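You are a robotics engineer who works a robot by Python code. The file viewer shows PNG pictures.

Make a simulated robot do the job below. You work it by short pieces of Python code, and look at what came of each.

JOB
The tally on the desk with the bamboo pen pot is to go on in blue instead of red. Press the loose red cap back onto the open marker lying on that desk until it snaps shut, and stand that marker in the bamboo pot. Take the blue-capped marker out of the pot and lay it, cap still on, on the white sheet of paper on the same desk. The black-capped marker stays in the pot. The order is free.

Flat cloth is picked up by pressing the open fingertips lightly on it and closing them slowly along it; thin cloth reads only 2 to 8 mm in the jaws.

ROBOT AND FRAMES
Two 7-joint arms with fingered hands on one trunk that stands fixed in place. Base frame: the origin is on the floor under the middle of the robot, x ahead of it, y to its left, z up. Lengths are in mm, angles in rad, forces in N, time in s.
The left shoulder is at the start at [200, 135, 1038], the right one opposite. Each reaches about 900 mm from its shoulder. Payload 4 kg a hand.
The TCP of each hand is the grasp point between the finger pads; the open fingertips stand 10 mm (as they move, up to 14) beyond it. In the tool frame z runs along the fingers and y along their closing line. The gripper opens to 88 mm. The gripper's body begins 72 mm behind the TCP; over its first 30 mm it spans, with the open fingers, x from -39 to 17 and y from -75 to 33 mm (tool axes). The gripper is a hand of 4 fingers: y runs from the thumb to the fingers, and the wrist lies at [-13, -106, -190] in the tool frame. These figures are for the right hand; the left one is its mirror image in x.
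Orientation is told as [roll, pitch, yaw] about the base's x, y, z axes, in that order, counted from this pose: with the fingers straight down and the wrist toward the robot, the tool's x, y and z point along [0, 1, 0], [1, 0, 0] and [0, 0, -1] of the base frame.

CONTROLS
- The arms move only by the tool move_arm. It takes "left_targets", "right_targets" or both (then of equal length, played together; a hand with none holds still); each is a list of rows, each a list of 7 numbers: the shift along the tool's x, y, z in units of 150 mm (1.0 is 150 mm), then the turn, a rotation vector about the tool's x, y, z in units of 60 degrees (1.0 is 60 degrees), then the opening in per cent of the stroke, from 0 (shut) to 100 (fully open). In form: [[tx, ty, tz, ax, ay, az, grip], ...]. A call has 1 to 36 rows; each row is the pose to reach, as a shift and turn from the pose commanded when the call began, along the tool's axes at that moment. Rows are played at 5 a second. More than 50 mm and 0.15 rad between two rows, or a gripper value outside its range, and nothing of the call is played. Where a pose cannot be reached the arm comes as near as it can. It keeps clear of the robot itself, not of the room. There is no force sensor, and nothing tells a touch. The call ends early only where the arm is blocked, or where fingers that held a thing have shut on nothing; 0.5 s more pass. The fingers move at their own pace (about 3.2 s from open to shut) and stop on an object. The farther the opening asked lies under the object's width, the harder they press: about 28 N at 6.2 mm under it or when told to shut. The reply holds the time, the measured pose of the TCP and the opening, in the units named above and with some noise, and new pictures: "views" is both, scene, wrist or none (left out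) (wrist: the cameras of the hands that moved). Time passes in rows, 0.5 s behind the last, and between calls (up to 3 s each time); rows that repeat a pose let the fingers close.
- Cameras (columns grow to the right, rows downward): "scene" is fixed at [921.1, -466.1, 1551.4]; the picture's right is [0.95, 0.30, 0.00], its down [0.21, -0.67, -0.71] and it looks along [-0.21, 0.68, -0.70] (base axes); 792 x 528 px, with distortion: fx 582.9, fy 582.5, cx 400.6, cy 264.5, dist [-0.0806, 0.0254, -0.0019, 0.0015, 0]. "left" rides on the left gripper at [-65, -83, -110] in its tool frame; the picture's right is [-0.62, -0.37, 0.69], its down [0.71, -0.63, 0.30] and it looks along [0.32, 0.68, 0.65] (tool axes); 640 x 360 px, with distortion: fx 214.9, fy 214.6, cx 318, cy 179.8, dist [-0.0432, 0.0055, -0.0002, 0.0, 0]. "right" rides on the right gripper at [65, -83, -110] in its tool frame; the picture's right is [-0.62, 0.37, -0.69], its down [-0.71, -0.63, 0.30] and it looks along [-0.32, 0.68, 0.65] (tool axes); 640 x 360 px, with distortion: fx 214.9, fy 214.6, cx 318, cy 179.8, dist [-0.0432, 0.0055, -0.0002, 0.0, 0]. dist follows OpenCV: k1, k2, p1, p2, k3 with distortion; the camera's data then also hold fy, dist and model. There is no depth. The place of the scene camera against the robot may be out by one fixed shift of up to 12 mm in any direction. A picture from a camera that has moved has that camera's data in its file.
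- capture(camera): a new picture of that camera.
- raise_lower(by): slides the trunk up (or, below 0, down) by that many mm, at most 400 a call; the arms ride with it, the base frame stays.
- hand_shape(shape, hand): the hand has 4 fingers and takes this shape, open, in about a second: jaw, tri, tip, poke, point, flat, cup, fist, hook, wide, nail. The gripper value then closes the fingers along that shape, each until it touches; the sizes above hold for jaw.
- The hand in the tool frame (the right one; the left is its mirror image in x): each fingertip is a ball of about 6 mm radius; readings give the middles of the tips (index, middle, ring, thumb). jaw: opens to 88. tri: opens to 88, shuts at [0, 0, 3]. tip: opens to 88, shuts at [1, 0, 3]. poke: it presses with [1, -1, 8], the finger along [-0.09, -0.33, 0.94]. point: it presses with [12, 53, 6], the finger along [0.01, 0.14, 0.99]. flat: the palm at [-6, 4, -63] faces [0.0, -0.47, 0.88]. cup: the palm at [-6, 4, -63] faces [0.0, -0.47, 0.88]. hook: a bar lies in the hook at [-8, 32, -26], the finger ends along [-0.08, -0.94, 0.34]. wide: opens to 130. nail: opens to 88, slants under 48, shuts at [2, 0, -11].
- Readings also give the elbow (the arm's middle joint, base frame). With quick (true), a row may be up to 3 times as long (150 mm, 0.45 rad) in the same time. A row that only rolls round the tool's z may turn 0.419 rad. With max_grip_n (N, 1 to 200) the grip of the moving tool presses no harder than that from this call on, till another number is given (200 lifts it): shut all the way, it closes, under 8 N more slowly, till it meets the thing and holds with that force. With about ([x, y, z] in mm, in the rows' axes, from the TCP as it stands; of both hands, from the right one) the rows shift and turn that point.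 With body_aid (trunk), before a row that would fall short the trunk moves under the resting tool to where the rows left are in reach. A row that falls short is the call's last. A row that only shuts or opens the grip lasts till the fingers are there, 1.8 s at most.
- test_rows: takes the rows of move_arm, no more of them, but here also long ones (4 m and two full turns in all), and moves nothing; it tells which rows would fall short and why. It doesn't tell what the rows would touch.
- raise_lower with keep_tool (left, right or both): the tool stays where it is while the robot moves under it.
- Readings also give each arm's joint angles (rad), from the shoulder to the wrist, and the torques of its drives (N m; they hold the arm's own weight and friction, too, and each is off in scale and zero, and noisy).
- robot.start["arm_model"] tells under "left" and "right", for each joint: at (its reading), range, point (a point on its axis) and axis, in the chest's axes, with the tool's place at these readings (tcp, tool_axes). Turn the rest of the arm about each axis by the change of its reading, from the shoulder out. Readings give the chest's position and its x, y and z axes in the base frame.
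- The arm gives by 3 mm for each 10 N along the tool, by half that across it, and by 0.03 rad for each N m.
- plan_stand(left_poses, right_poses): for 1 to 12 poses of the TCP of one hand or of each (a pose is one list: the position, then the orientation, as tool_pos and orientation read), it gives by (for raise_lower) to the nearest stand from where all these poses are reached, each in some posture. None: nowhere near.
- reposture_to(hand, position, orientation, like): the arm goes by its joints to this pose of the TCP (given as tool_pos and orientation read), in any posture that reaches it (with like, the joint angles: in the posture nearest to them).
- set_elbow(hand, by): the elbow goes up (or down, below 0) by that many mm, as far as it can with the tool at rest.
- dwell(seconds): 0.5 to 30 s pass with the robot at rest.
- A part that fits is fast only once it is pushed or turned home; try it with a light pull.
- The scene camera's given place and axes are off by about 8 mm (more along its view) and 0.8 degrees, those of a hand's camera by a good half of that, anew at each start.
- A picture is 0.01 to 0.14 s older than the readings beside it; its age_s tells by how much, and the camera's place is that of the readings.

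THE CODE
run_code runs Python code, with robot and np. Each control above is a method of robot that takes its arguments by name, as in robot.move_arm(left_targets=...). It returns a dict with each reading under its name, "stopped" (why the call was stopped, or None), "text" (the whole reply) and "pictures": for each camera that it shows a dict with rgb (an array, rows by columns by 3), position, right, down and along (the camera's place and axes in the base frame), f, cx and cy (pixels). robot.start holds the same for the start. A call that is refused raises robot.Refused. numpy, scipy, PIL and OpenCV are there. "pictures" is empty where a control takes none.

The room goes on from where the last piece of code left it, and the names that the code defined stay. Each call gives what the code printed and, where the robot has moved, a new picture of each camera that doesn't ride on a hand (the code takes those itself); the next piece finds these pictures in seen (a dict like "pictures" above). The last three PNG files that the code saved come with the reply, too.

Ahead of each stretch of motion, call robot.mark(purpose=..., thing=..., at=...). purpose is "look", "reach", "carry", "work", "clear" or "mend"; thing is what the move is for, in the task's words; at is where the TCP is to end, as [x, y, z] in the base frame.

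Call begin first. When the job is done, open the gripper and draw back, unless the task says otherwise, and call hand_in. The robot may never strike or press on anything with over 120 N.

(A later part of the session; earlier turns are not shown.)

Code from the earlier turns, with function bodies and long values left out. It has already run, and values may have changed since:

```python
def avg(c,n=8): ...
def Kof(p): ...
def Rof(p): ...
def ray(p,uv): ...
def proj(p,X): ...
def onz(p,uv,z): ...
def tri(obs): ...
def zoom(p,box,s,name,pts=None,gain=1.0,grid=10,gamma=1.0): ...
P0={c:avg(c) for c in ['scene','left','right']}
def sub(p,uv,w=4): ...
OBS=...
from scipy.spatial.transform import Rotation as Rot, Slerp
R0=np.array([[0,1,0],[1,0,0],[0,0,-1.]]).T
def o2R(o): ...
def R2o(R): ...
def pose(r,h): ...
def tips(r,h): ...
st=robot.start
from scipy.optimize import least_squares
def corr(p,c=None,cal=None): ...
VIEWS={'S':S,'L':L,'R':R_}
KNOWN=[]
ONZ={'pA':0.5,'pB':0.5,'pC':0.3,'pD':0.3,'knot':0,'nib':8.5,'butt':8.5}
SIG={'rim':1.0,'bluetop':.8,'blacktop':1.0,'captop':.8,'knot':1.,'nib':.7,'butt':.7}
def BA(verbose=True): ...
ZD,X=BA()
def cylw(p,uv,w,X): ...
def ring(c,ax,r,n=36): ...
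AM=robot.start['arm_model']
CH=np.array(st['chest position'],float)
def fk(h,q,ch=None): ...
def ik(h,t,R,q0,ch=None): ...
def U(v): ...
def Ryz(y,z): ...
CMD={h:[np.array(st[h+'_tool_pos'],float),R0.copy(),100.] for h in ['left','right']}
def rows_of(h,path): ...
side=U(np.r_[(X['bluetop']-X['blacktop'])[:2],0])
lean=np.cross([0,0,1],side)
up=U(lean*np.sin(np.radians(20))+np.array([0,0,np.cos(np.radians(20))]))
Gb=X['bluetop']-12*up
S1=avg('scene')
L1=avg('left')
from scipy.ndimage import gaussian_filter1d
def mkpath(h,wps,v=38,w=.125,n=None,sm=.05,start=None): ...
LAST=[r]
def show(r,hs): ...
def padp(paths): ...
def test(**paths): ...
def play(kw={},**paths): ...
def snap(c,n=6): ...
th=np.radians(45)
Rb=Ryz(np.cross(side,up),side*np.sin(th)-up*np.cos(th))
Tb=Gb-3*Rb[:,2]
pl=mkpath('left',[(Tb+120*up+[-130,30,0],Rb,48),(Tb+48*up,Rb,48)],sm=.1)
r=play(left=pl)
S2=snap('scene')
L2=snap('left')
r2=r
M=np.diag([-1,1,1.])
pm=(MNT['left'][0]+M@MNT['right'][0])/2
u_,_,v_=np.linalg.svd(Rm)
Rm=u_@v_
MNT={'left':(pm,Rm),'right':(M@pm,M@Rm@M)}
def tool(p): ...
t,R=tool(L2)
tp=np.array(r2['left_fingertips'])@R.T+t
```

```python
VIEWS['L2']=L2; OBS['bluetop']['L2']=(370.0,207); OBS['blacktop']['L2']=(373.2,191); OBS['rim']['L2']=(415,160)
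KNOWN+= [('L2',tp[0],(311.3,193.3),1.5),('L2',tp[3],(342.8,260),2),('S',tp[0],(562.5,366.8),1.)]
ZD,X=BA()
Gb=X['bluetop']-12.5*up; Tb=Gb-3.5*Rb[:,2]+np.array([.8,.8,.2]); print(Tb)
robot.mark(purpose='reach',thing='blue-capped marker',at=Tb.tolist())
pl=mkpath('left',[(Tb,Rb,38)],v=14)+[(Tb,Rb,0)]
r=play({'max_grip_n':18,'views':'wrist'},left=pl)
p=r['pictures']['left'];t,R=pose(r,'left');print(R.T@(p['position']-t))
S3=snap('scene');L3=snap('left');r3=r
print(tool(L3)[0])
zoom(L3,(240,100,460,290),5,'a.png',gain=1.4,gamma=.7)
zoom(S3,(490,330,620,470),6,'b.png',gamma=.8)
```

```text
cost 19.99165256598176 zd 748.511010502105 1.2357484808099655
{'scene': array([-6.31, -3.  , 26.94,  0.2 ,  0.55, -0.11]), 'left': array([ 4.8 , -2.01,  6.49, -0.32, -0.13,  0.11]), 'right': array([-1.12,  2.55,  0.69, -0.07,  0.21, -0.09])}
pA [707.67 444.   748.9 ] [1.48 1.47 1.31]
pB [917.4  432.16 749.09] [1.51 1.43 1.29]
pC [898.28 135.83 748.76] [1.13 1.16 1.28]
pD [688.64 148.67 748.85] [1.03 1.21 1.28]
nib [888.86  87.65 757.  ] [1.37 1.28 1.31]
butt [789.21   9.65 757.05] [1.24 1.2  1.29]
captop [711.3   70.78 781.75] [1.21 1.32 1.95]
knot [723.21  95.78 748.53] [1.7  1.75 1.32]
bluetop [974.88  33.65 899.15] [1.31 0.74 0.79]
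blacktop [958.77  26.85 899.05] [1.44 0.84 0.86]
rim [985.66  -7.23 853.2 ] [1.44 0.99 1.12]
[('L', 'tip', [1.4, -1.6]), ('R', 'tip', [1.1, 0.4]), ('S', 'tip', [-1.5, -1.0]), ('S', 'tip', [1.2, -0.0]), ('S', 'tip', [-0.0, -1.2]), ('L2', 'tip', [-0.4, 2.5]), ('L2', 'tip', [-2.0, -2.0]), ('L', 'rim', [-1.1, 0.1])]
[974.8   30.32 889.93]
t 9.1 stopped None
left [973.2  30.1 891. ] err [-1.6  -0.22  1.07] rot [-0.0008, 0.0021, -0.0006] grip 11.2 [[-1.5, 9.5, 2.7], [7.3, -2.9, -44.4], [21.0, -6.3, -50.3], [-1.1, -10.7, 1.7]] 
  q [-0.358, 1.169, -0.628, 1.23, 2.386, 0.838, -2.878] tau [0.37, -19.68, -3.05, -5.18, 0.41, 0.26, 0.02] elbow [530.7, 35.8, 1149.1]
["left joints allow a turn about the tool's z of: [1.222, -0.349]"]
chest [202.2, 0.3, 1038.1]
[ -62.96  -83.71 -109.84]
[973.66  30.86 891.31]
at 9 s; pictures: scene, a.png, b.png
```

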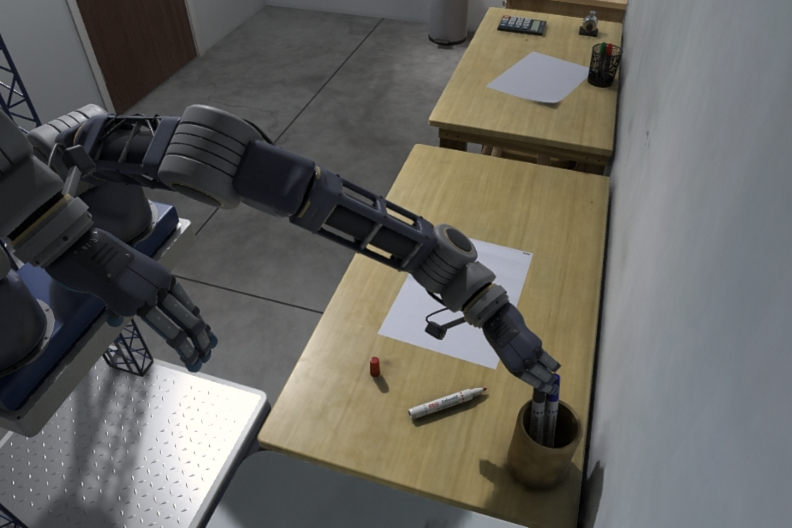

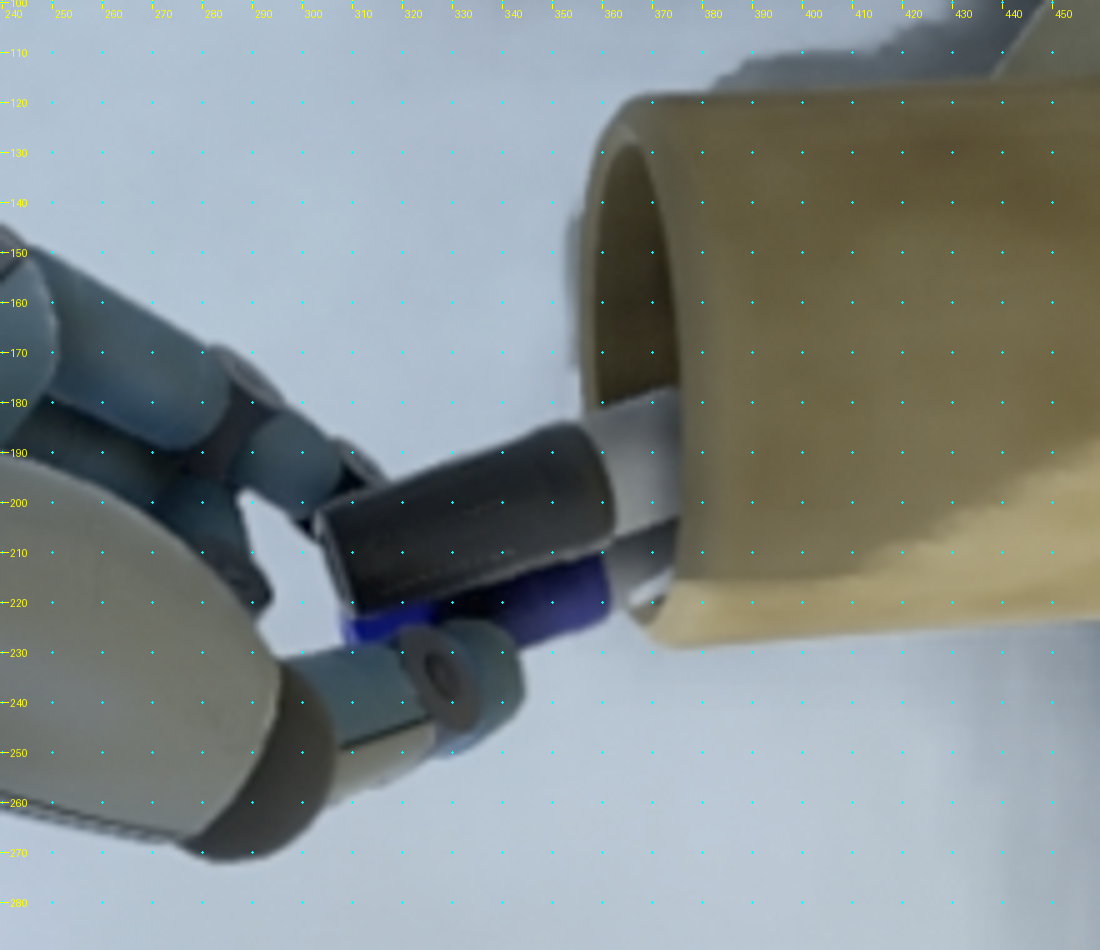

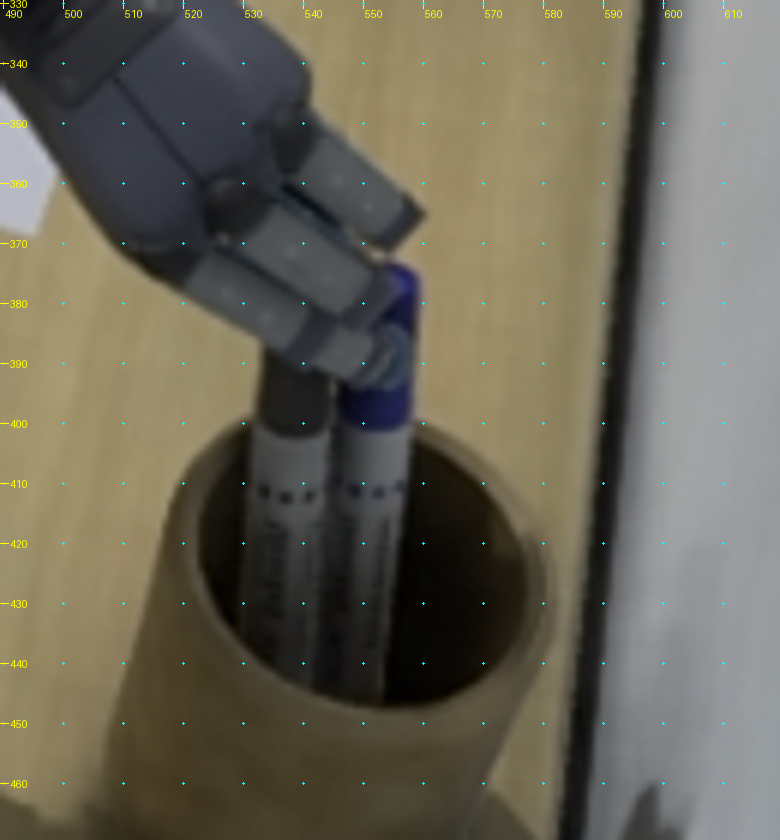

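```python
robot.mark(purpose='carry',thing='blue-capped marker',at=[800,290,760])
T1=Tb+135*up-5*lean
pl=mkpath('left',[(T1,Rb,0)],v=20)
r=play(left=pl)
S4=snap('scene');L4=snap('left');R4=snap('right');r4=r
zoom(L4,(240,60,640,300),3,'a.png',gain=1.4,gamma=.7,grid=20)
zoom(S4,(480,250,620,470),5,'b.png',gamma=.8)
zoom(R4,(180,0,330,120),7,'c.png',gamma=.8)
```

```text
t 11.4 stopped None
left [ 954.9   68.6 1018.1] err [-3.28  0.62  1.31] rot [0.0014, 0.002, -0.0012] grip 10.1 [[-1.3, 8.5, 3.4], [7.1, -1.9, -48.9], [20.9, -3.6, -55.2], [-1.1, -10.7, 1.7]] 
  q [-0.342, 0.927, -0.688, 1.306, 2.115, 0.855, -2.672] tau [-0.06, -18.84, -3.07, -6.33, 0.54, 0.14, 0.07] elbow [495.6, 56.7, 1231.8]
["left joints allow a turn about the tool's z of: [1.222, -0.698]"]
chest [202.2, 0.3, 1038.1]
at 11 s; pictures: scene, a.png, b.png, c.png
```

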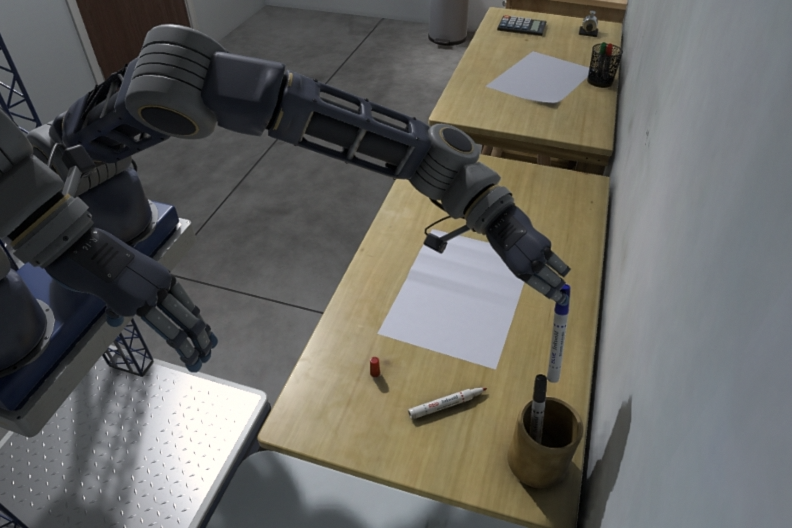

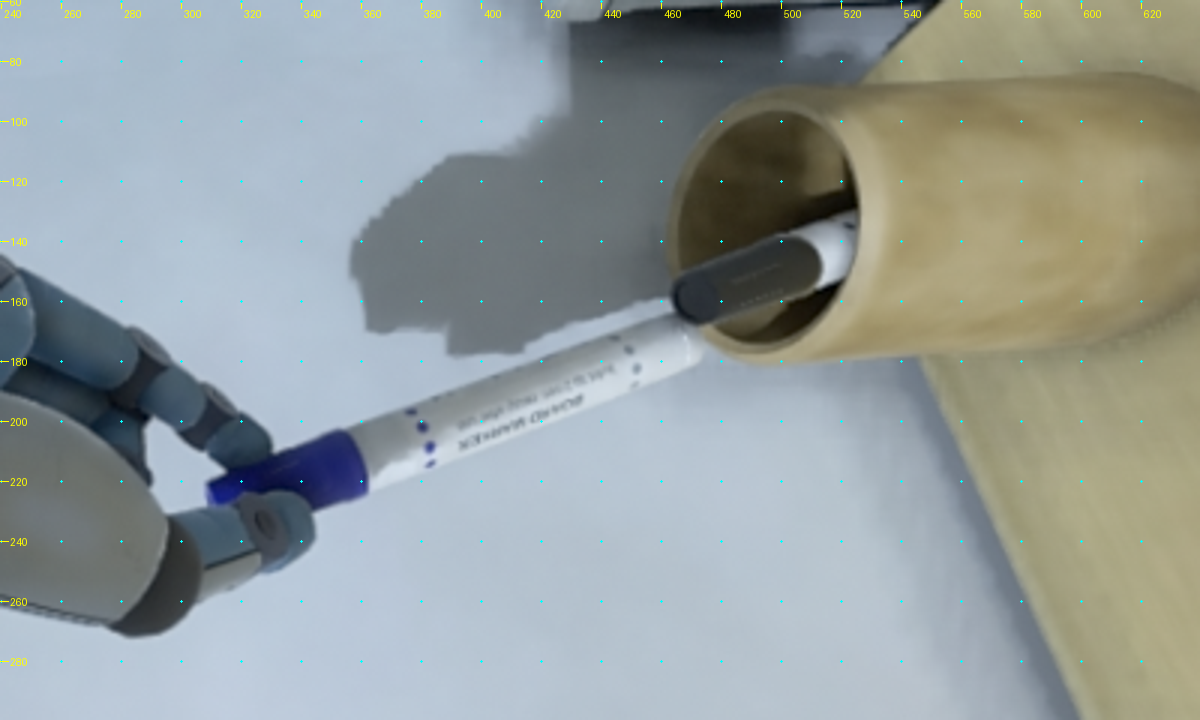

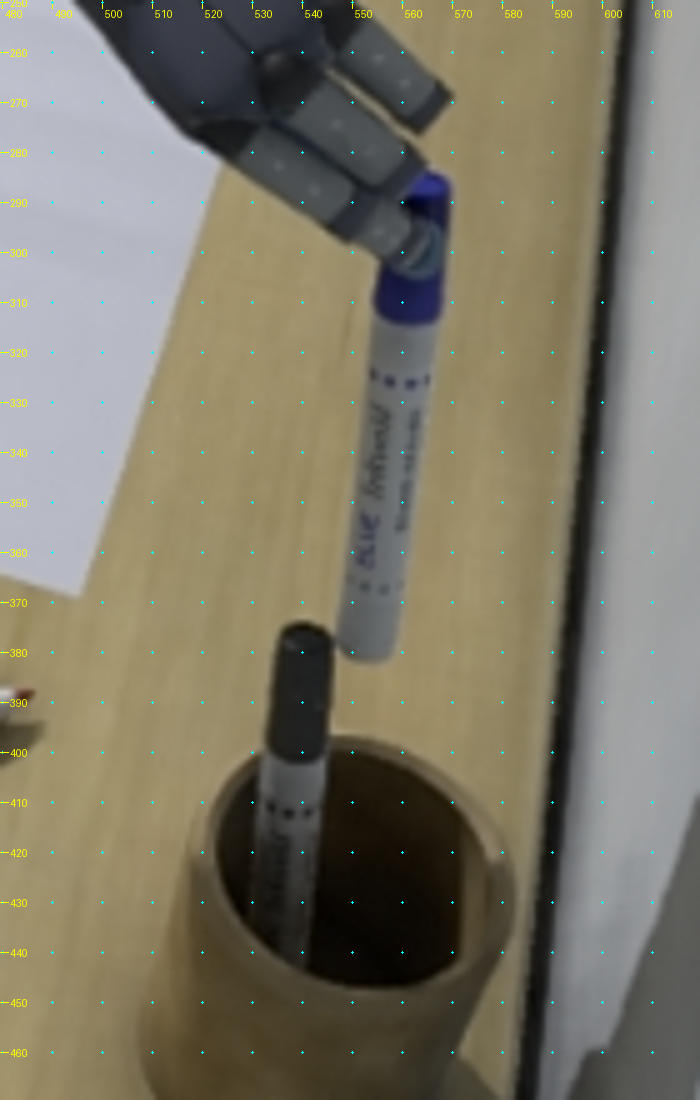

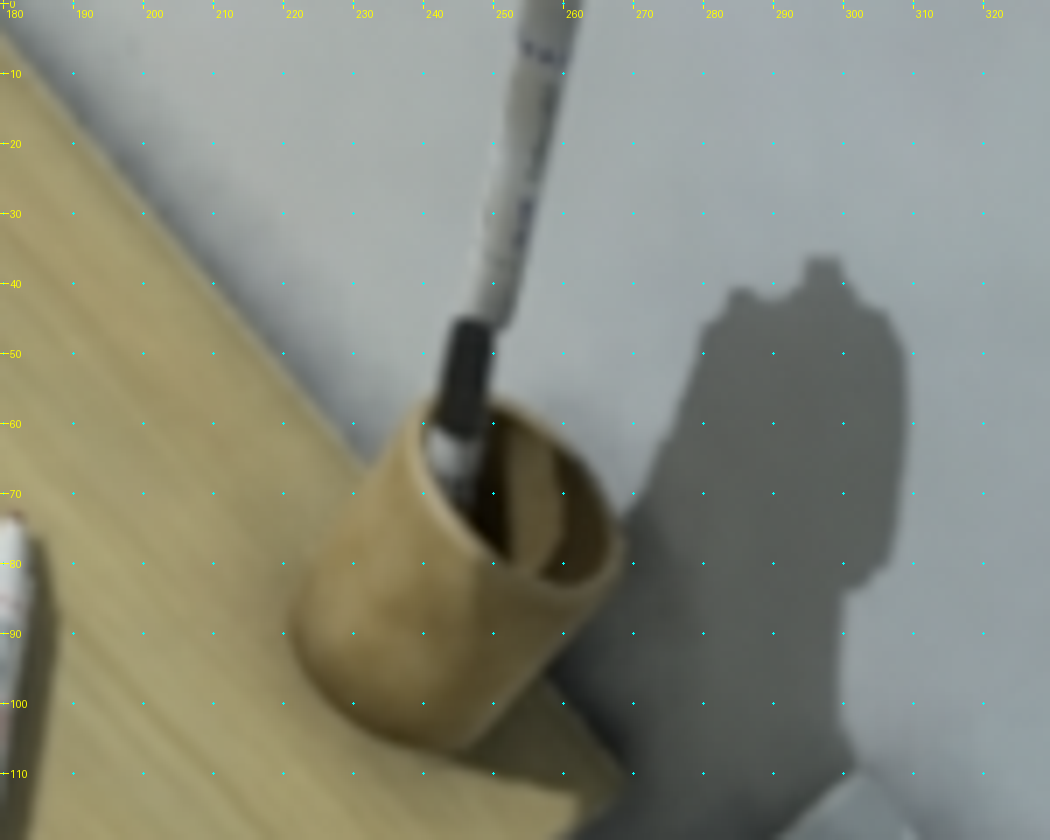

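```python
t,R=tool(L4); print(t)
bb,e=tri([(corr(S4),(552.8,377.3)),(corr(L4),(468.5,171.5)),(corr(R4),(249.5,44))]); print(bb,e,R.T@(bb-t))
bt,e=tri([(corr(S4),(564.4,287)),(corr(L4),(311,229.5))]); print(bt,e,R.T@(bt-t))
bm,e=tri([(corr(S4),(561.2,310)),(corr(L4),(357.5,213.5))]); print(bm,e,R.T@(bm-t))
print('len',np.linalg.norm(bt-bb),np.linalg.norm(bt-bm),U(bt-bb),R.T@U(bb-bt))
def Rlay(yaw,tilt):  # closing line level, fingers tilted toward the tool's +x
    return Rot.from_euler('z',yaw,degrees=True).as_matrix()@R0@Rot.from_euler('y',-tilt,degrees=True).as_matrix()
for yaw in [-30,0,20]:
    Rl=Rlay(yaw,33); b=Rl@R.T@U(bb-bt); print(yaw,b,Rl[:,2],np.degrees(Rot.from_matrix(Rl@Rb.T).magnitude()))
```

```text
[ 956.16   69.76 1018.37]
[975.09  33.09 897.42] [1.0, 1.9, 1.5] [-88.45  -2.43  92.21]
[ 959.96   74.44 1025.12] [0.1, 0.1] [ 8.95 -0.27 -1.37]
[963.14  65.24 992.74] [1.0, 1.0] [-15.46  -2.18  21.96]
len 135.08727599011942 33.818848663207156 [-0.11  0.31  0.95] [-0.72 -0.02  0.69]
-30 [-0.5  -0.84 -0.19] [-0.27 -0.47 -0.84] 80.81955089545049
0 [-0.02 -0.98 -0.19] [ 0.   -0.54 -0.84] 91.01093918941334
20 [ 0.32 -0.93 -0.19] [ 0.19 -0.51 -0.84] 101.37899518722621
at 11 s; pictures: none, as the robot has not moved
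```

```python
o,d=ray(corr(S4),(569,268)); ot=R.T@(o-t); dt=R.T@d
for y in [10,25,32]: print('ring knuckle',ot+dt*(y-ot[1])/dt[1])
BUTT_T=R.T@(bb-t); TOP_T=R.T@(bt-t); POTFLOOR=767
Rl=Rlay(-20,42); Tl=np.array([822,305,ZD+14.5])
pl=mkpath('left',[(T1+[-15,45,5],Slerp([0,1],Rot.from_matrix([Rb,Rl]))(.1).as_matrix(),0),(Tl+[10,-10,100],Slerp([0,1],Rot.from_matrix([Rb,Rl]))(.95).as_matrix(),0),(Tl+[0,0,45],Rl,0)],v=30,w=.11,sm=.07)
print(len(pl),np.array([a+b@BUTT_T for a,b,_ in pl]).round()); test(left=pl)
robot.mark(purpose='carry',thing='blue-capped marker',at=Tl.tolist())
r=play(left=pl)
S5=snap('scene');L5=snap('left');r5=r
t,R=tool(L5); print(t)
zoom(L5,(200,0,640,360),3,'a.png',grid=20,pts=proj(corr(L5),[t+R@BUTT_T]+[X[k] for k in ['pC','pD','nib','butt','captop']]))
zoom(S5,(360,200,550,380),5,'b.png',pts=proj(corr(S5),[t+R@BUTT_T]))
```

```text
ring knuckle [ 29.73  10.   -23.55]
ring knuckle [ 30.35  25.   -33.41]
ring knuckle [ 30.64  32.   -38.02]
18 [[973.  36. 896.]
 [960.  50. 897.]
 [942.  65. 895.]
 [925.  75. 889.]
 [908.  83. 882.]
 [892.  91. 875.]
 [877.  99. 869.]
 [862. 107. 864.]
 [848. 115. 859.]
 [835. 124. 856.]
 [823. 133. 853.]
 [812. 143. 851.]
 [802. 154. 848.]
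 [794. 164. 845.]
 [786. 173. 836.]
 [781. 181. 820.]
 [777. 185. 804.]
 [776. 186. 799.]]
every row is in reach
left fingertips at the last pose, as now bent (base frame): [[827.0, 299.0, 809.0], [831.0, 342.0, 841.0], [834.0, 356.0, 837.0], [809.0, 307.0, 809.0]]
t 15.7 stopped None
left [819.2 305.  809. ] err [-2.8   0.    0.99] rot [0.0037, 0.0072, 0.0001] grip 10.1 [[-1.3, 8.5, 3.4], [7.1, -1.9, -48.9], [20.9, -3.6, -55.2], [-1.1, -10.7, 1.7]] 
  q [0.354, 1.442, -0.592, 0.693, 1.546, 1.506, -1.093] tau [0.39, -21.71, -1.88, -5.48, 0.51, 0.39, 0.0] elbow [533.4, 281.8, 1051.8]
["left joints allow a turn about the tool's z of: [0.175, -1.745]"]
chest [202.2, 0.7, 1038.1]
[820.62 306.97 810.53]
at 16 s; pictures: scene, a.png, b.png
```

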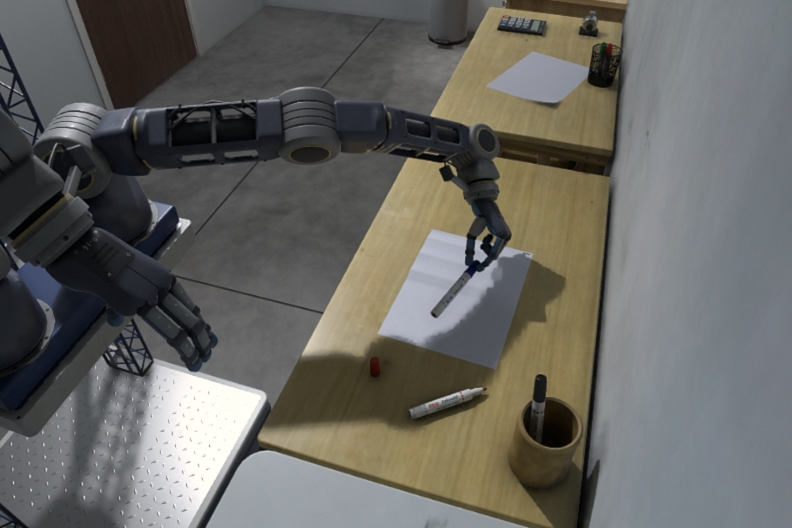

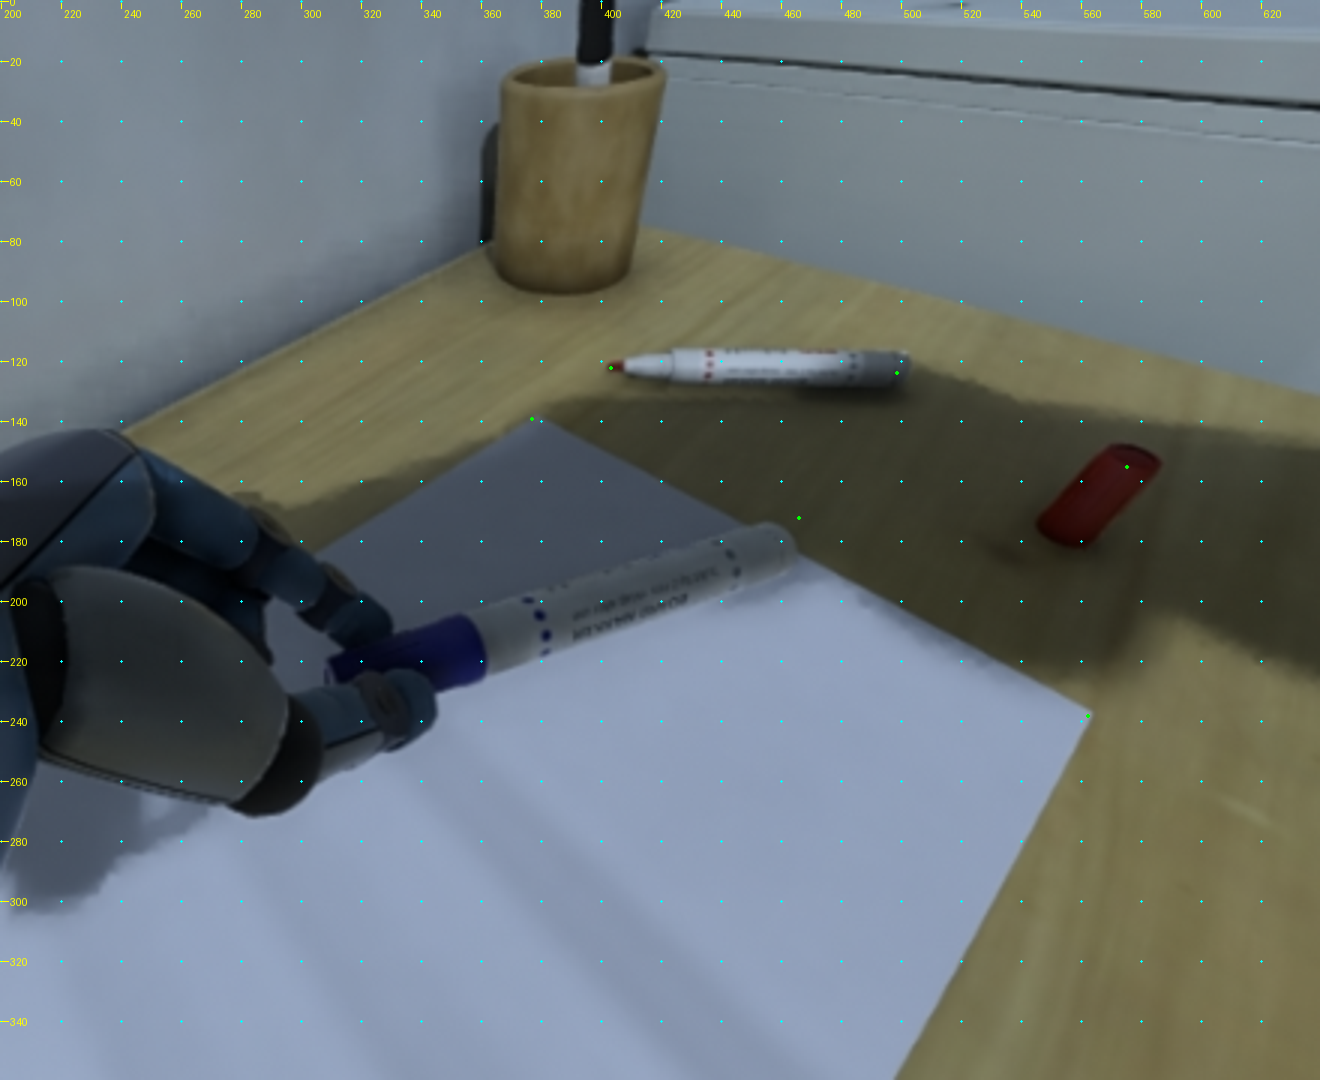

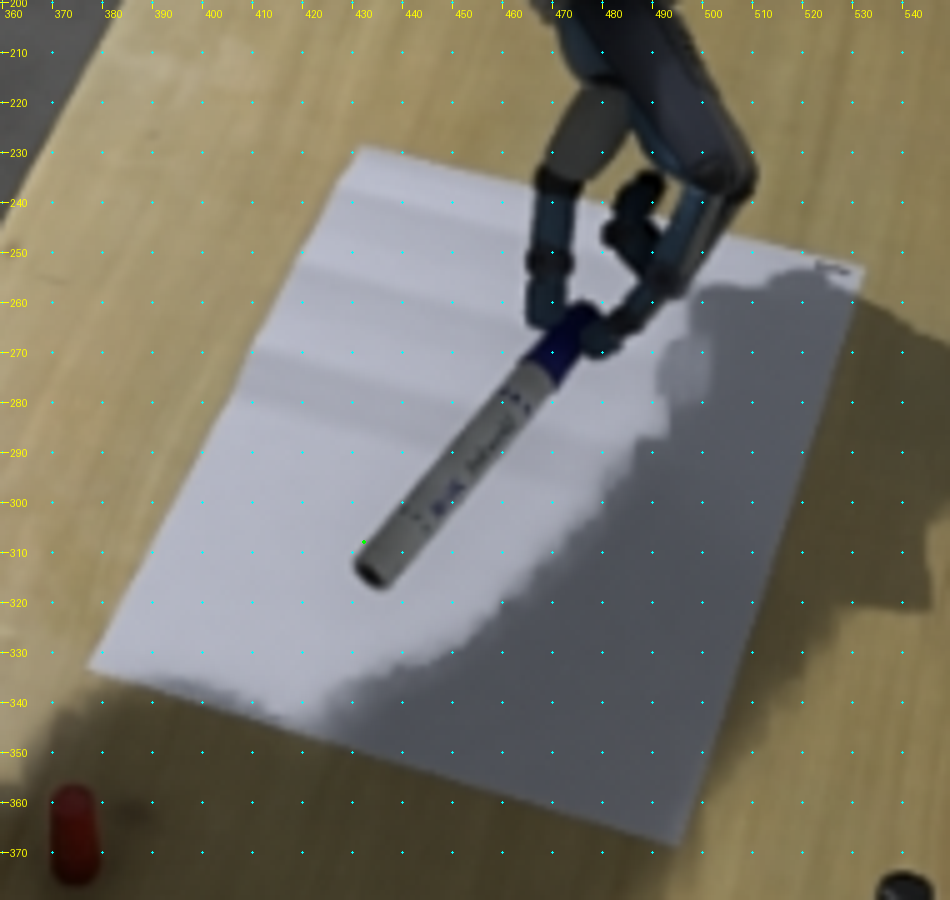

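```python
zoom(L5,(365,100,515,150),9,'a.png',gain=1.5,gamma=.8)
zoom(L5,(515,135,605,250),9,'b.png',gain=1.6,gamma=.7)
print(sub(L5,(378,138)),sub(L5,(563,237)))
print(tri([(corr(S5),(433.7,314.3)),(corr(L5),(458.5,183))]))
```

```text
[378.03 137.92] [563.88 237.28]
(array([776.75, 187.45, 786.64]), [1.1, 1.1])
at 16 s; pictures: a.png, b.png
```

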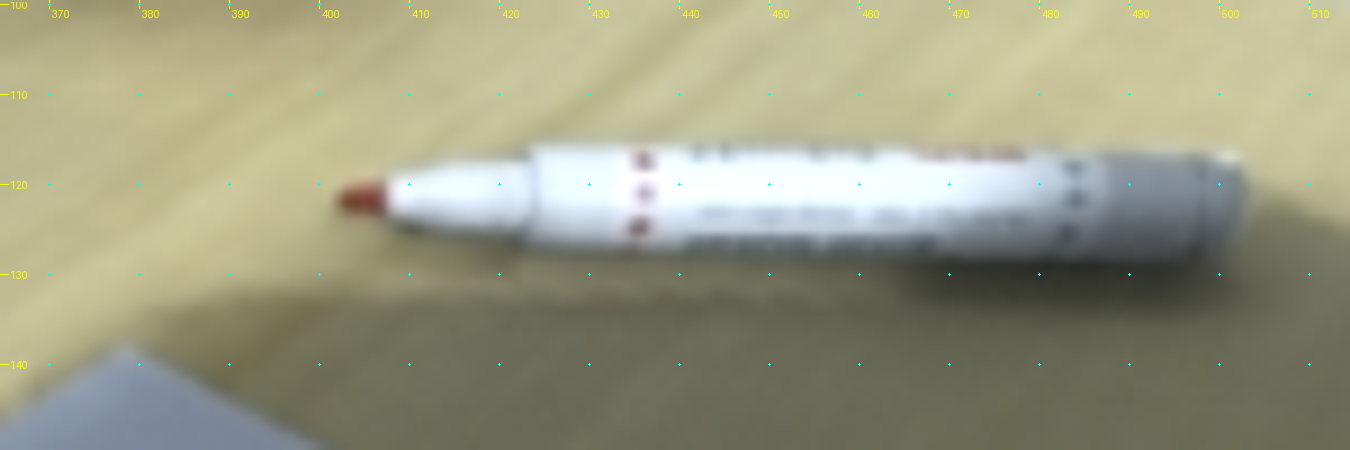

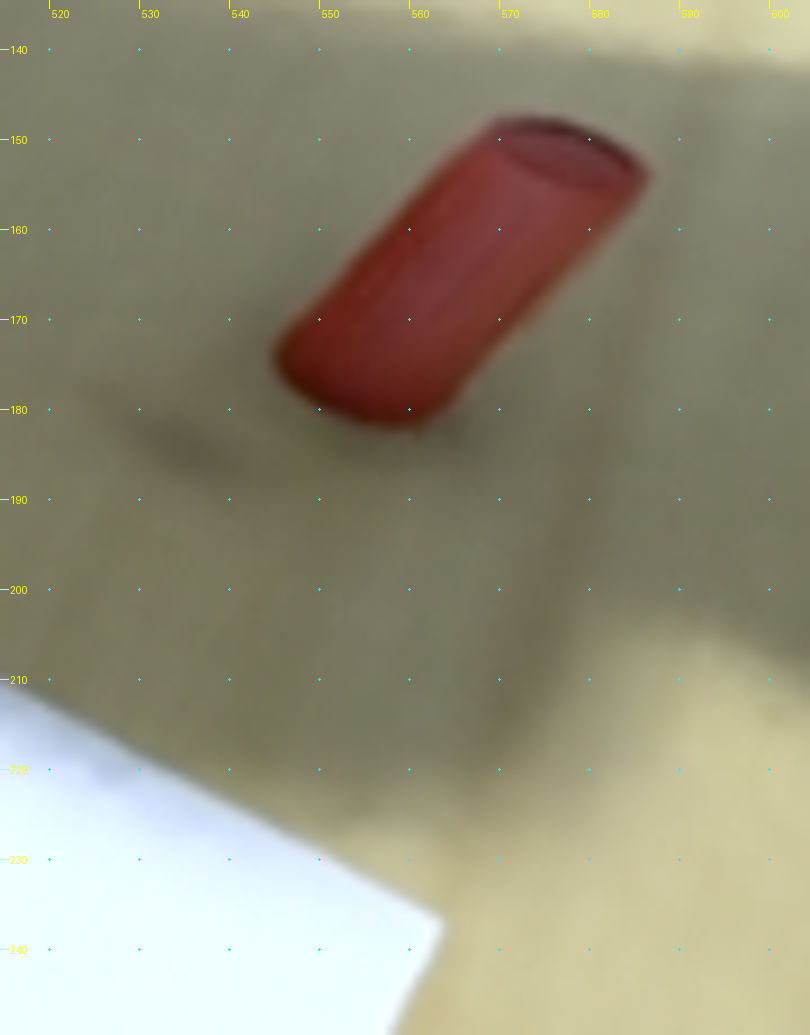

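```python
VIEWS['L5']=L5
for k,u in {'pC':(378.1,137.9),'pD':(563.9,237.2),'nib':(404.6,121.8),'butt':(501,122.5),'captop':(577.5,152),'knot':(534.5,184.5)}.items(): OBS[k]['L5']=u
OBS['capbot']={'S':(374.7,372.8),'L5':(555,176.3),'R':(112.6,112),'L':(473.8,118)}; ONZ['capbot']=0; SIG['capbot']=1
ZD,X=BA()
```

```text
cost 26.222077345257773 zd 749.9994210167702 0.7701044860010091
{'scene': array([-6.95, -2.01, 27.64,  0.29,  0.59, -0.09]), 'left': array([ 4.7 , -1.76,  6.47, -0.24, -0.2 ,  0.14]), 'right': array([-1.09,  2.58,  0.74, -0.06,  0.21, -0.04])}
pA [707.77 443.62 750.37] [1.29 1.23 0.89]
pB [917.38 431.5  750.57] [1.31 1.15 0.88]
pC [897.98 135.24 750.29] [0.88 0.83 0.79]
pD [688.74 148.5  750.07] [0.83 0.88 0.79]
nib [888.14  87.39 758.36] [1.08 1.04 0.86]
butt [788.46   9.31 758.66] [0.99 1.06 0.86]
captop [711.62  70.11 784.13] [0.9  1.05 1.04]
knot [723.66  95.73 749.97] [1.07 1.39 0.88]
bluetop [974.55  33.62 899.55] [1.21 0.71 0.74]
blacktop [958.47  26.86 899.43] [1.37 0.81 0.81]
rim [985.27  -7.21 853.72] [1.36 0.94 1.03]
capbot [712.16  69.89 750.32] [1.06 1.29 0.89]
[('L', 'tip', [1.1, 1.0]), ('L', 'tip', [-0.1, 1.1]), ('L', 'tip', [1.6, -1.6]), ('R', 'tip', [1.1, 0.3]), ('S', 'tip', [-1.5, -1.0]), ('S', 'tip', [1.0, 0.0]), ('L2', 'tip', [-0.1, 2.6]), ('L2', 'tip', [-1.6, -2.0]), ('L', 'captop', [-0.1, -1.1]), ('R', 'blacktop', [-1.0, -0.8]), ('L', 'rim', [-1.1, 0.3]), ('R', 'capbot', [0.1, 1.6])]
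at 16 s; pictures: none, as the robot has not moved
```

```python
Tl=np.array([818,305,763.])
robot.mark(purpose='carry',thing='blue-capped marker',at=Tl.tolist())
pl=mkpath('left',[(Tl,Rl,0)],v=10); test(left=pl)
r=play(left=pl)
S6=snap('scene');L6=snap('left');r6=r
t,R=tool(L6); print(t)
zoom(L6,(240,120,520,300),4,'a.png',grid=20,gamma=.8)
zoom(S6,(400,240,530,350),7,'b.png')
```

```text
every row is in reach
left fingertips at the last pose, as now bent (base frame): [[823.0, 299.0, 764.0], [827.0, 342.0, 796.0], [830.0, 356.0, 792.0], [805.0, 307.0, 764.0]]
t 17.5 stopped None
left [815.6 307.3 764.9] err [-2.4  2.3  1.9] rot [0.0018, 0.0047, -0.0029] grip 10.1 [[-1.3, 8.5, 3.4], [7.1, -1.9, -48.9], [20.9, -3.6, -55.2], [-1.1, -10.7, 1.7]] 
  q [0.377, 1.527, -0.564, 0.634, 1.545, 1.468, -1.117] tau [0.32, -21.84, -1.25, -5.42, 0.55, 0.25, 0.04] elbow [528.6, 287.1, 1023.7]
["left joints allow a turn about the tool's z of: [0.175, -1.745]"]
chest [202.2, 0.7, 1038.1]
[817.55 306.07 766.03]
at 18 s; pictures: scene, a.png, b.png
```

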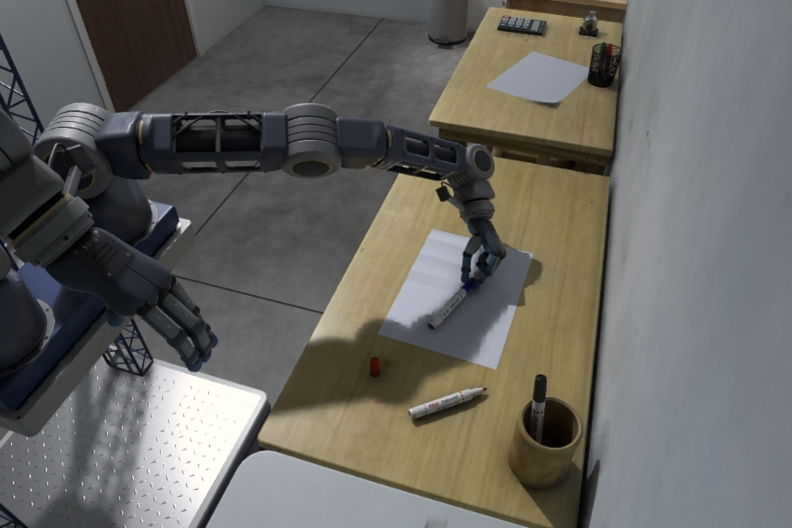

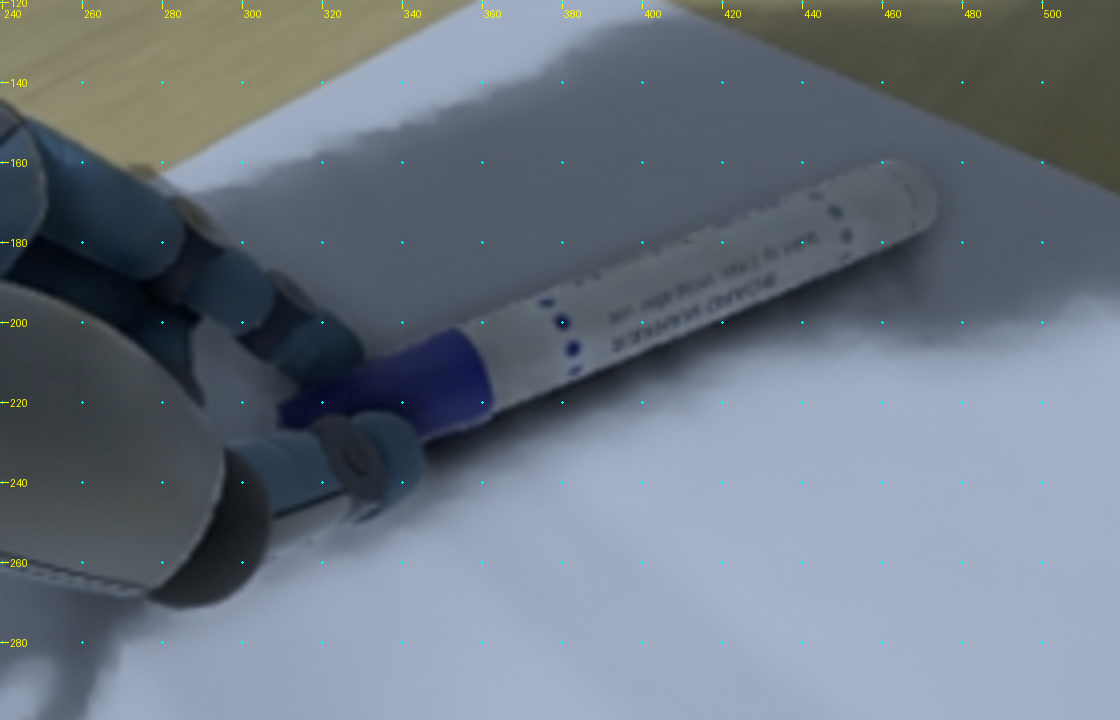

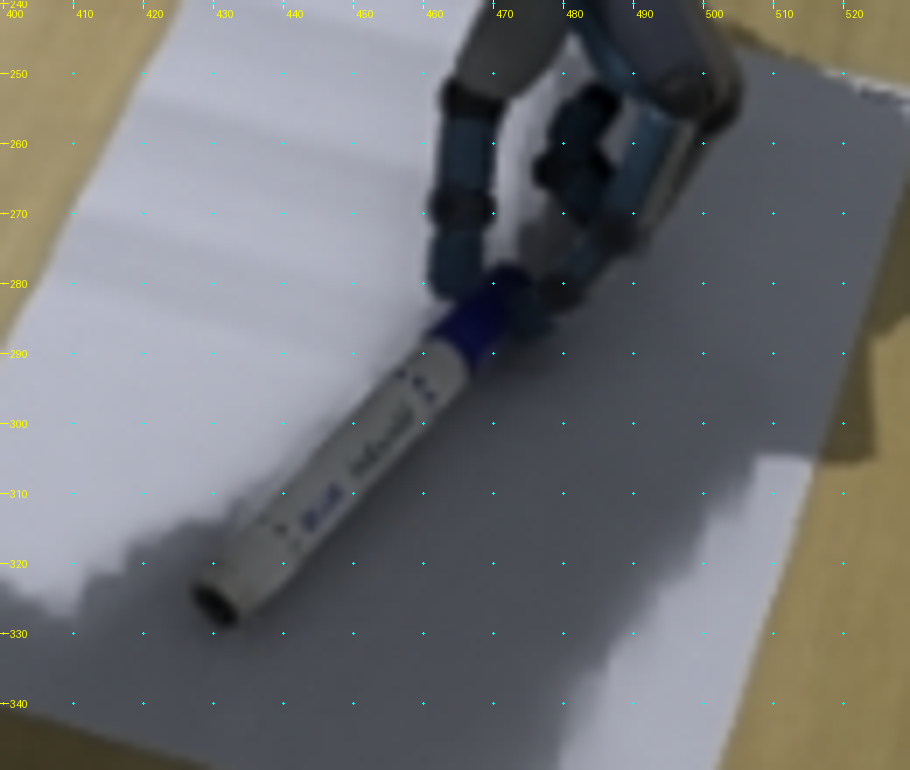

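```python
Tl2=Tl-[0,0,2.5]; Rc=Rlay(-70,-20); PARK=np.array([715,310,900.])
robot.mark(purpose='clear',thing='blue-capped marker',at=PARK.tolist())
pl=[(Tl2,Rl,0),(Tl2,Rl,42)]+mkpath('left',[(Tl2+[0,0,45],Rl,42),(PARK,Rc,48)],start=(Tl2,Rl,42),v=22,sm=.04)
test(left=pl)
r=play(left=pl)
S7=snap('scene');L7=snap('left');r7=r
zoom(S7,(360,200,550,430),4,'b.png')
zoom(L7,(0,0,640,360),2,'a.png',grid=0,pts=proj(corr(L7),[X[k] for k in ['pC','pD','nib','butt','captop']]))
```

```text
every row is in reach
left fingertips at the last pose, as now bent (base frame): [[715.0, 302.0, 898.0], [702.0, 309.0, 950.0], [712.0, 314.0, 961.0], [709.0, 321.0, 900.0]]
t 22.2 stopped None
left [712.7 310.8 901.9] err [-2.3  0.8  1.9] rot [-0.0, 0.0001, -0.0033] grip 41.5 [[-0.9, 25.9, 2.6], [7.1, -2.5, -39.8], [21.6, -6.6, -45.7], [0.0, -27.5, 2.6]] 
  q [-0.016, 0.848, -0.824, 1.728, 1.463, 1.297, -2.801] tau [-0.15, -16.09, -3.33, -4.43, 0.31, 0.22, 0.08] elbow [487.5, 154.7, 1258.1]
["left joints allow a turn about the tool's z of: [2.443, -6.283]"]
chest [202.1, 0.5, 1038.4]
at 22 s; pictures: scene, b.png, a.png
```

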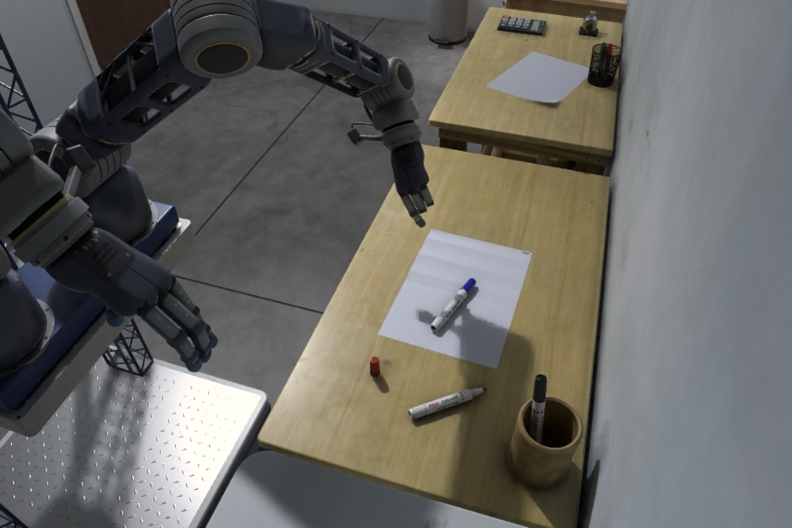

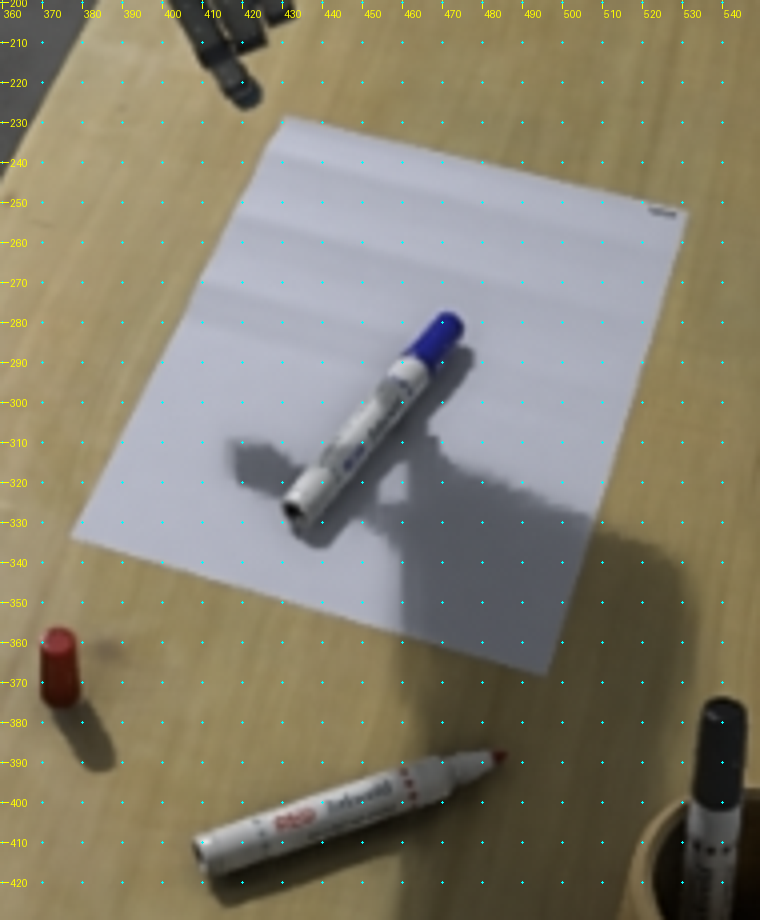

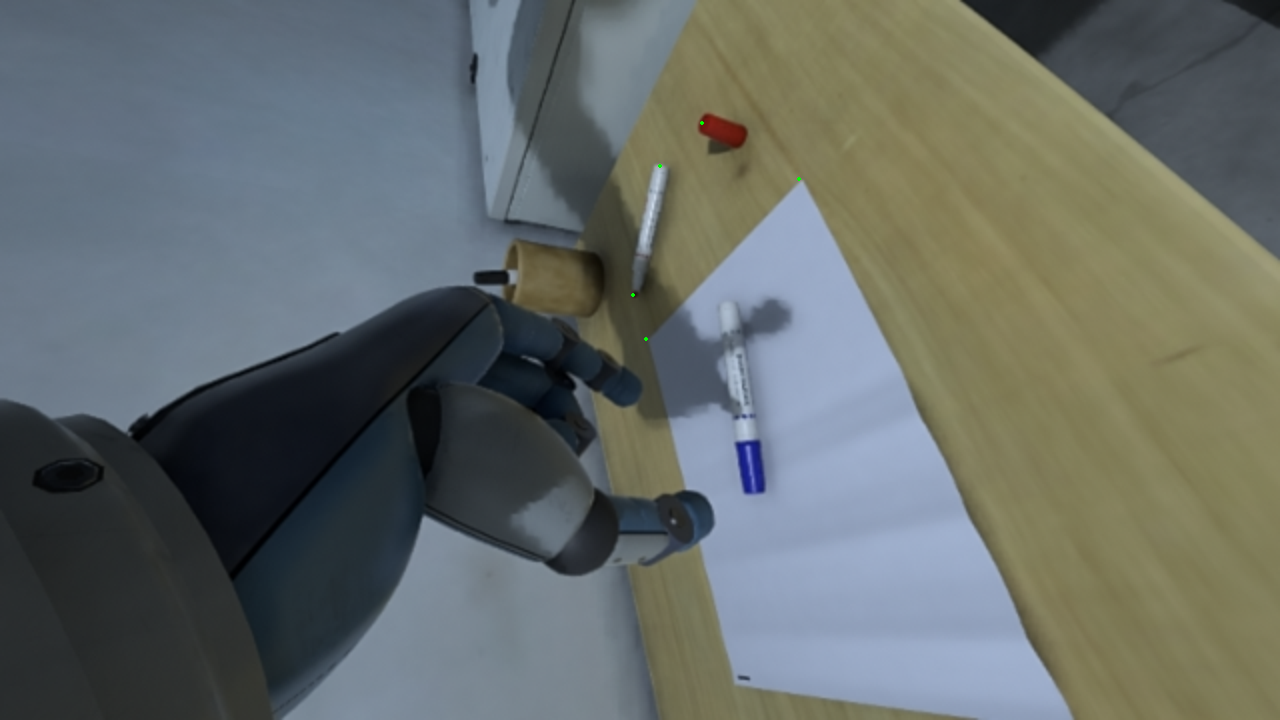

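```python
ax=U(np.r_[(X['nib']-X['butt'])[:2],0]); Rg=Ryz(np.cross([0,0,-1],ax),[0,0,-1]); print(Rg)
Tg=X['butt']+58*ax; Tg[2]=ZD+12
def Rup(alpha):
    a=np.radians(alpha); z=np.array([np.cos(a),np.sin(a),0]); return Ryz(np.cross(z,[0,0,1]),z)
for al,W in [(80,[660,-10,808]),(65,[660,-10,808]),(80,[660,10,808]),(95,[650,-10,808])]:
    W=np.array(W,float); print(al,W)
    test(right=[(Tg+[-40,-20,130],Rg,50),(Tg+[0,0,45],Rg,50),(Tg,Rg,50),(Tg+[0,0,70],Rg,50),(np.array([710,10,880.]),Slerp([0,1],Rot.from_matrix([Rg,Rup(al)]))(.6).as_matrix(),50),(W+[0,0,40],Rup(al),50),(W,Rup(al),50)])
    print('wrist',W+Rup(al)@[-13,-106,-190])
    for s in [-.8,0,.8]:
        q,e=ik('right',W,Rup(al),np.array([s,1.3,s,2.1,0,0,0.])); print(q,round(e,1),fk('right',q)[2][3])
```

```text
[[ 0.79  0.62  0.  ]
 [ 0.62 -0.79  0.  ]
 [ 0.    0.   -1.  ]]
80 [660. -10. 808.]
every row is in reach
right fingertips at the last pose, as now bent (base frame): [[708.0, -16.0, 813.0], [709.0, -15.0, 799.0], [708.0, -18.0, 785.0], [610.0, 0.0, 808.0]]
wrist [ 522.62 -178.71  795.  ]
[ 0.17  1.26  0.03  2.09 -0.92 -1.67  1.39] 0.0 [ 549.78 -192.99 1115.68]
[ 0.79  1.47  0.64  2.09 -1.19 -1.04  1.03] 0.0 [ 470.73 -375.94 1044.15]
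[ 1.27  2.04  1.09  2.09 -1.16 -0.27  0.52] 0.1 [ 325.5  -424.33  860.67]
65 [660. -10. 808.]
right hand would fall short: row 6, 7 (row 6: joint 5, 7 at its end (1 is at the shoulder); short by 55.0 mm and 0.593 rad; another posture of the arm reaches the last pose; with body_aid the robot looks for a place from which the rows are in reach)
right fingertips at the last pose, as now bent (base frame): [[704.0, -29.0, 813.0], [706.0, -28.0, 799.0], [705.0, -31.0, 785.0], [614.0, 12.0, 808.0]]
wrist [ 483.63 -137.4   795.  ]
[ 0.19  1.29  0.16  2.21 -0.64 -1.77  1.24] 0.0 [ 551.61 -195.68 1104.44]
[ 0.9   1.67  0.77  2.21 -0.92 -1.12  0.61] 0.0 [ 441.09 -398.69  978.14]
[ 1.22  2.04  0.99  2.21 -0.86 -0.7   0.19] 0.0 [ 337.72 -417.11  858.08]
80 [660.  10. 808.]
every row is in reach
right fingertips at the last pose, as now bent (base frame): [[708.0, 4.0, 813.0], [709.0, 5.0, 799.0], [708.0, 2.0, 785.0], [610.0, 20.0, 808.0]]
wrist [ 522.62 -158.71  795.  ]
[ 0.15  1.26  0.07  2.1  -0.88 -1.66  1.36] 0.0 [ 551.4  -183.53 1114.89]
[ 0.8   1.53  0.7   2.1  -1.15 -0.99  0.95] 0.0 [ 469.81 -376.7  1025.96]
[ 1.21  2.04  1.08  2.1  -1.06 -0.33  0.43] 0.0 [ 341.87 -416.64  860.56]
95 [650. -10. 808.]
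every row is in reach
right fingertips at the last pose, as now bent (base frame): [[698.0, -3.0, 813.0], [699.0, -2.0, 799.0], [699.0, -5.0, 785.0], [599.0, -13.0, 808.0]]
wrist [ 560.96 -208.52  795.  ]
[ 0.08  1.26 -0.13  1.96 -1.14 -1.71  1.55] 0.0 [ 553.3  -168.07 1114.51]
[ 1.25  2.04  1.17  1.96  0.15  0.22 -0.75] 0.0 [ 331.36 -423.3   863.22]
[ 1.25  2.04  1.17  1.96  0.15  0.22 -0.75] 0.0 [ 331.36 -423.3   863.22]
at 22 s; pictures: scene
```

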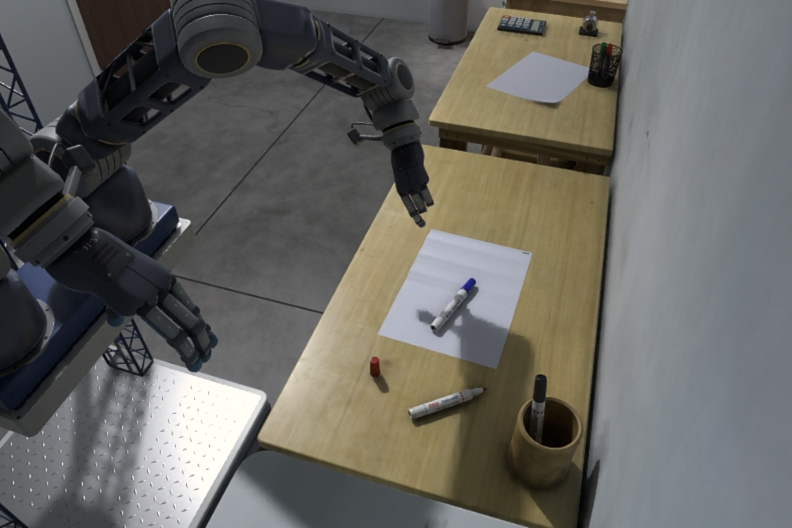

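```python
robot.mark(purpose='reach',thing='open marker',at=Tg.tolist())
r=robot.hand_shape(shape='tri',hand='right'); print(r['right_fingertips'])
pr=mkpath('right',[(Tg+[-40,-25,140],Rg,45),(Tg+[0,0,40],Rg,42)],sm=.1); print(len(pr)); test(right=pr)
r=play(right=pr)
S8=snap('scene');L8=snap('left');R8=snap('right');r8=r
t,R=tool(R8); print(t,t-CMD['right'][0]); tp=np.array(r['right_fingertips'])@R.T+t
zoom(R8,(0,0,640,360),2,'a.png',grid=0,pts=proj(corr(R8),np.vstack([tp]+[X[k] for k in ['nib','butt','captop']])))
zoom(S8,(360,310,520,440),7,'b.png',pts=proj(corr(S8),tp),gamma=.8)
zoom(L8,(260,30,420,180),6,'c.png',pts=proj(corr(L8),tp),gamma=.7)
```

```text
[[7.0, 49.1, 1.9], [-7.3, 50.0, 3.6], [-21.5, -6.5, -43.5], [0.7, -50.5, 1.2]]
15
every row is in reach
right fingertips at the last pose, as now bent (base frame): [[869.0, 11.0, 800.0], [859.0, 2.0, 799.0], [813.0, 37.0, 846.0], [802.0, 85.0, 801.0]]
t 27.2 stopped None
right [832.1  45.2 801.7] err [-2.02  0.12 -0.3 ] rot [-0.0014, 0.0002, -0.0007] grip 35.9 [[7.5, 25.6, 3.7], [-7.2, 23.8, 3.2], [-20.5, -6.1, -46.2], [-0.3, -24.7, 3.5]] 
  q [-0.401, 1.114, 0.058, 1.134, -0.89, 0.939, 1.895] tau [-0.67, -22.34, -0.1, -4.0, -0.29, 0.03, 0.07] elbow [510.6, -0.7, 1165.3]
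["right joints allow a turn about the tool's z of: [0.524, -2.793]"]
chest [200.9, 1.1, 1038.3]
[833.72  44.3  801.26] [-0.4  -0.78 -0.74]
at 27 s; pictures: scene, a.png, b.png, c.png
```

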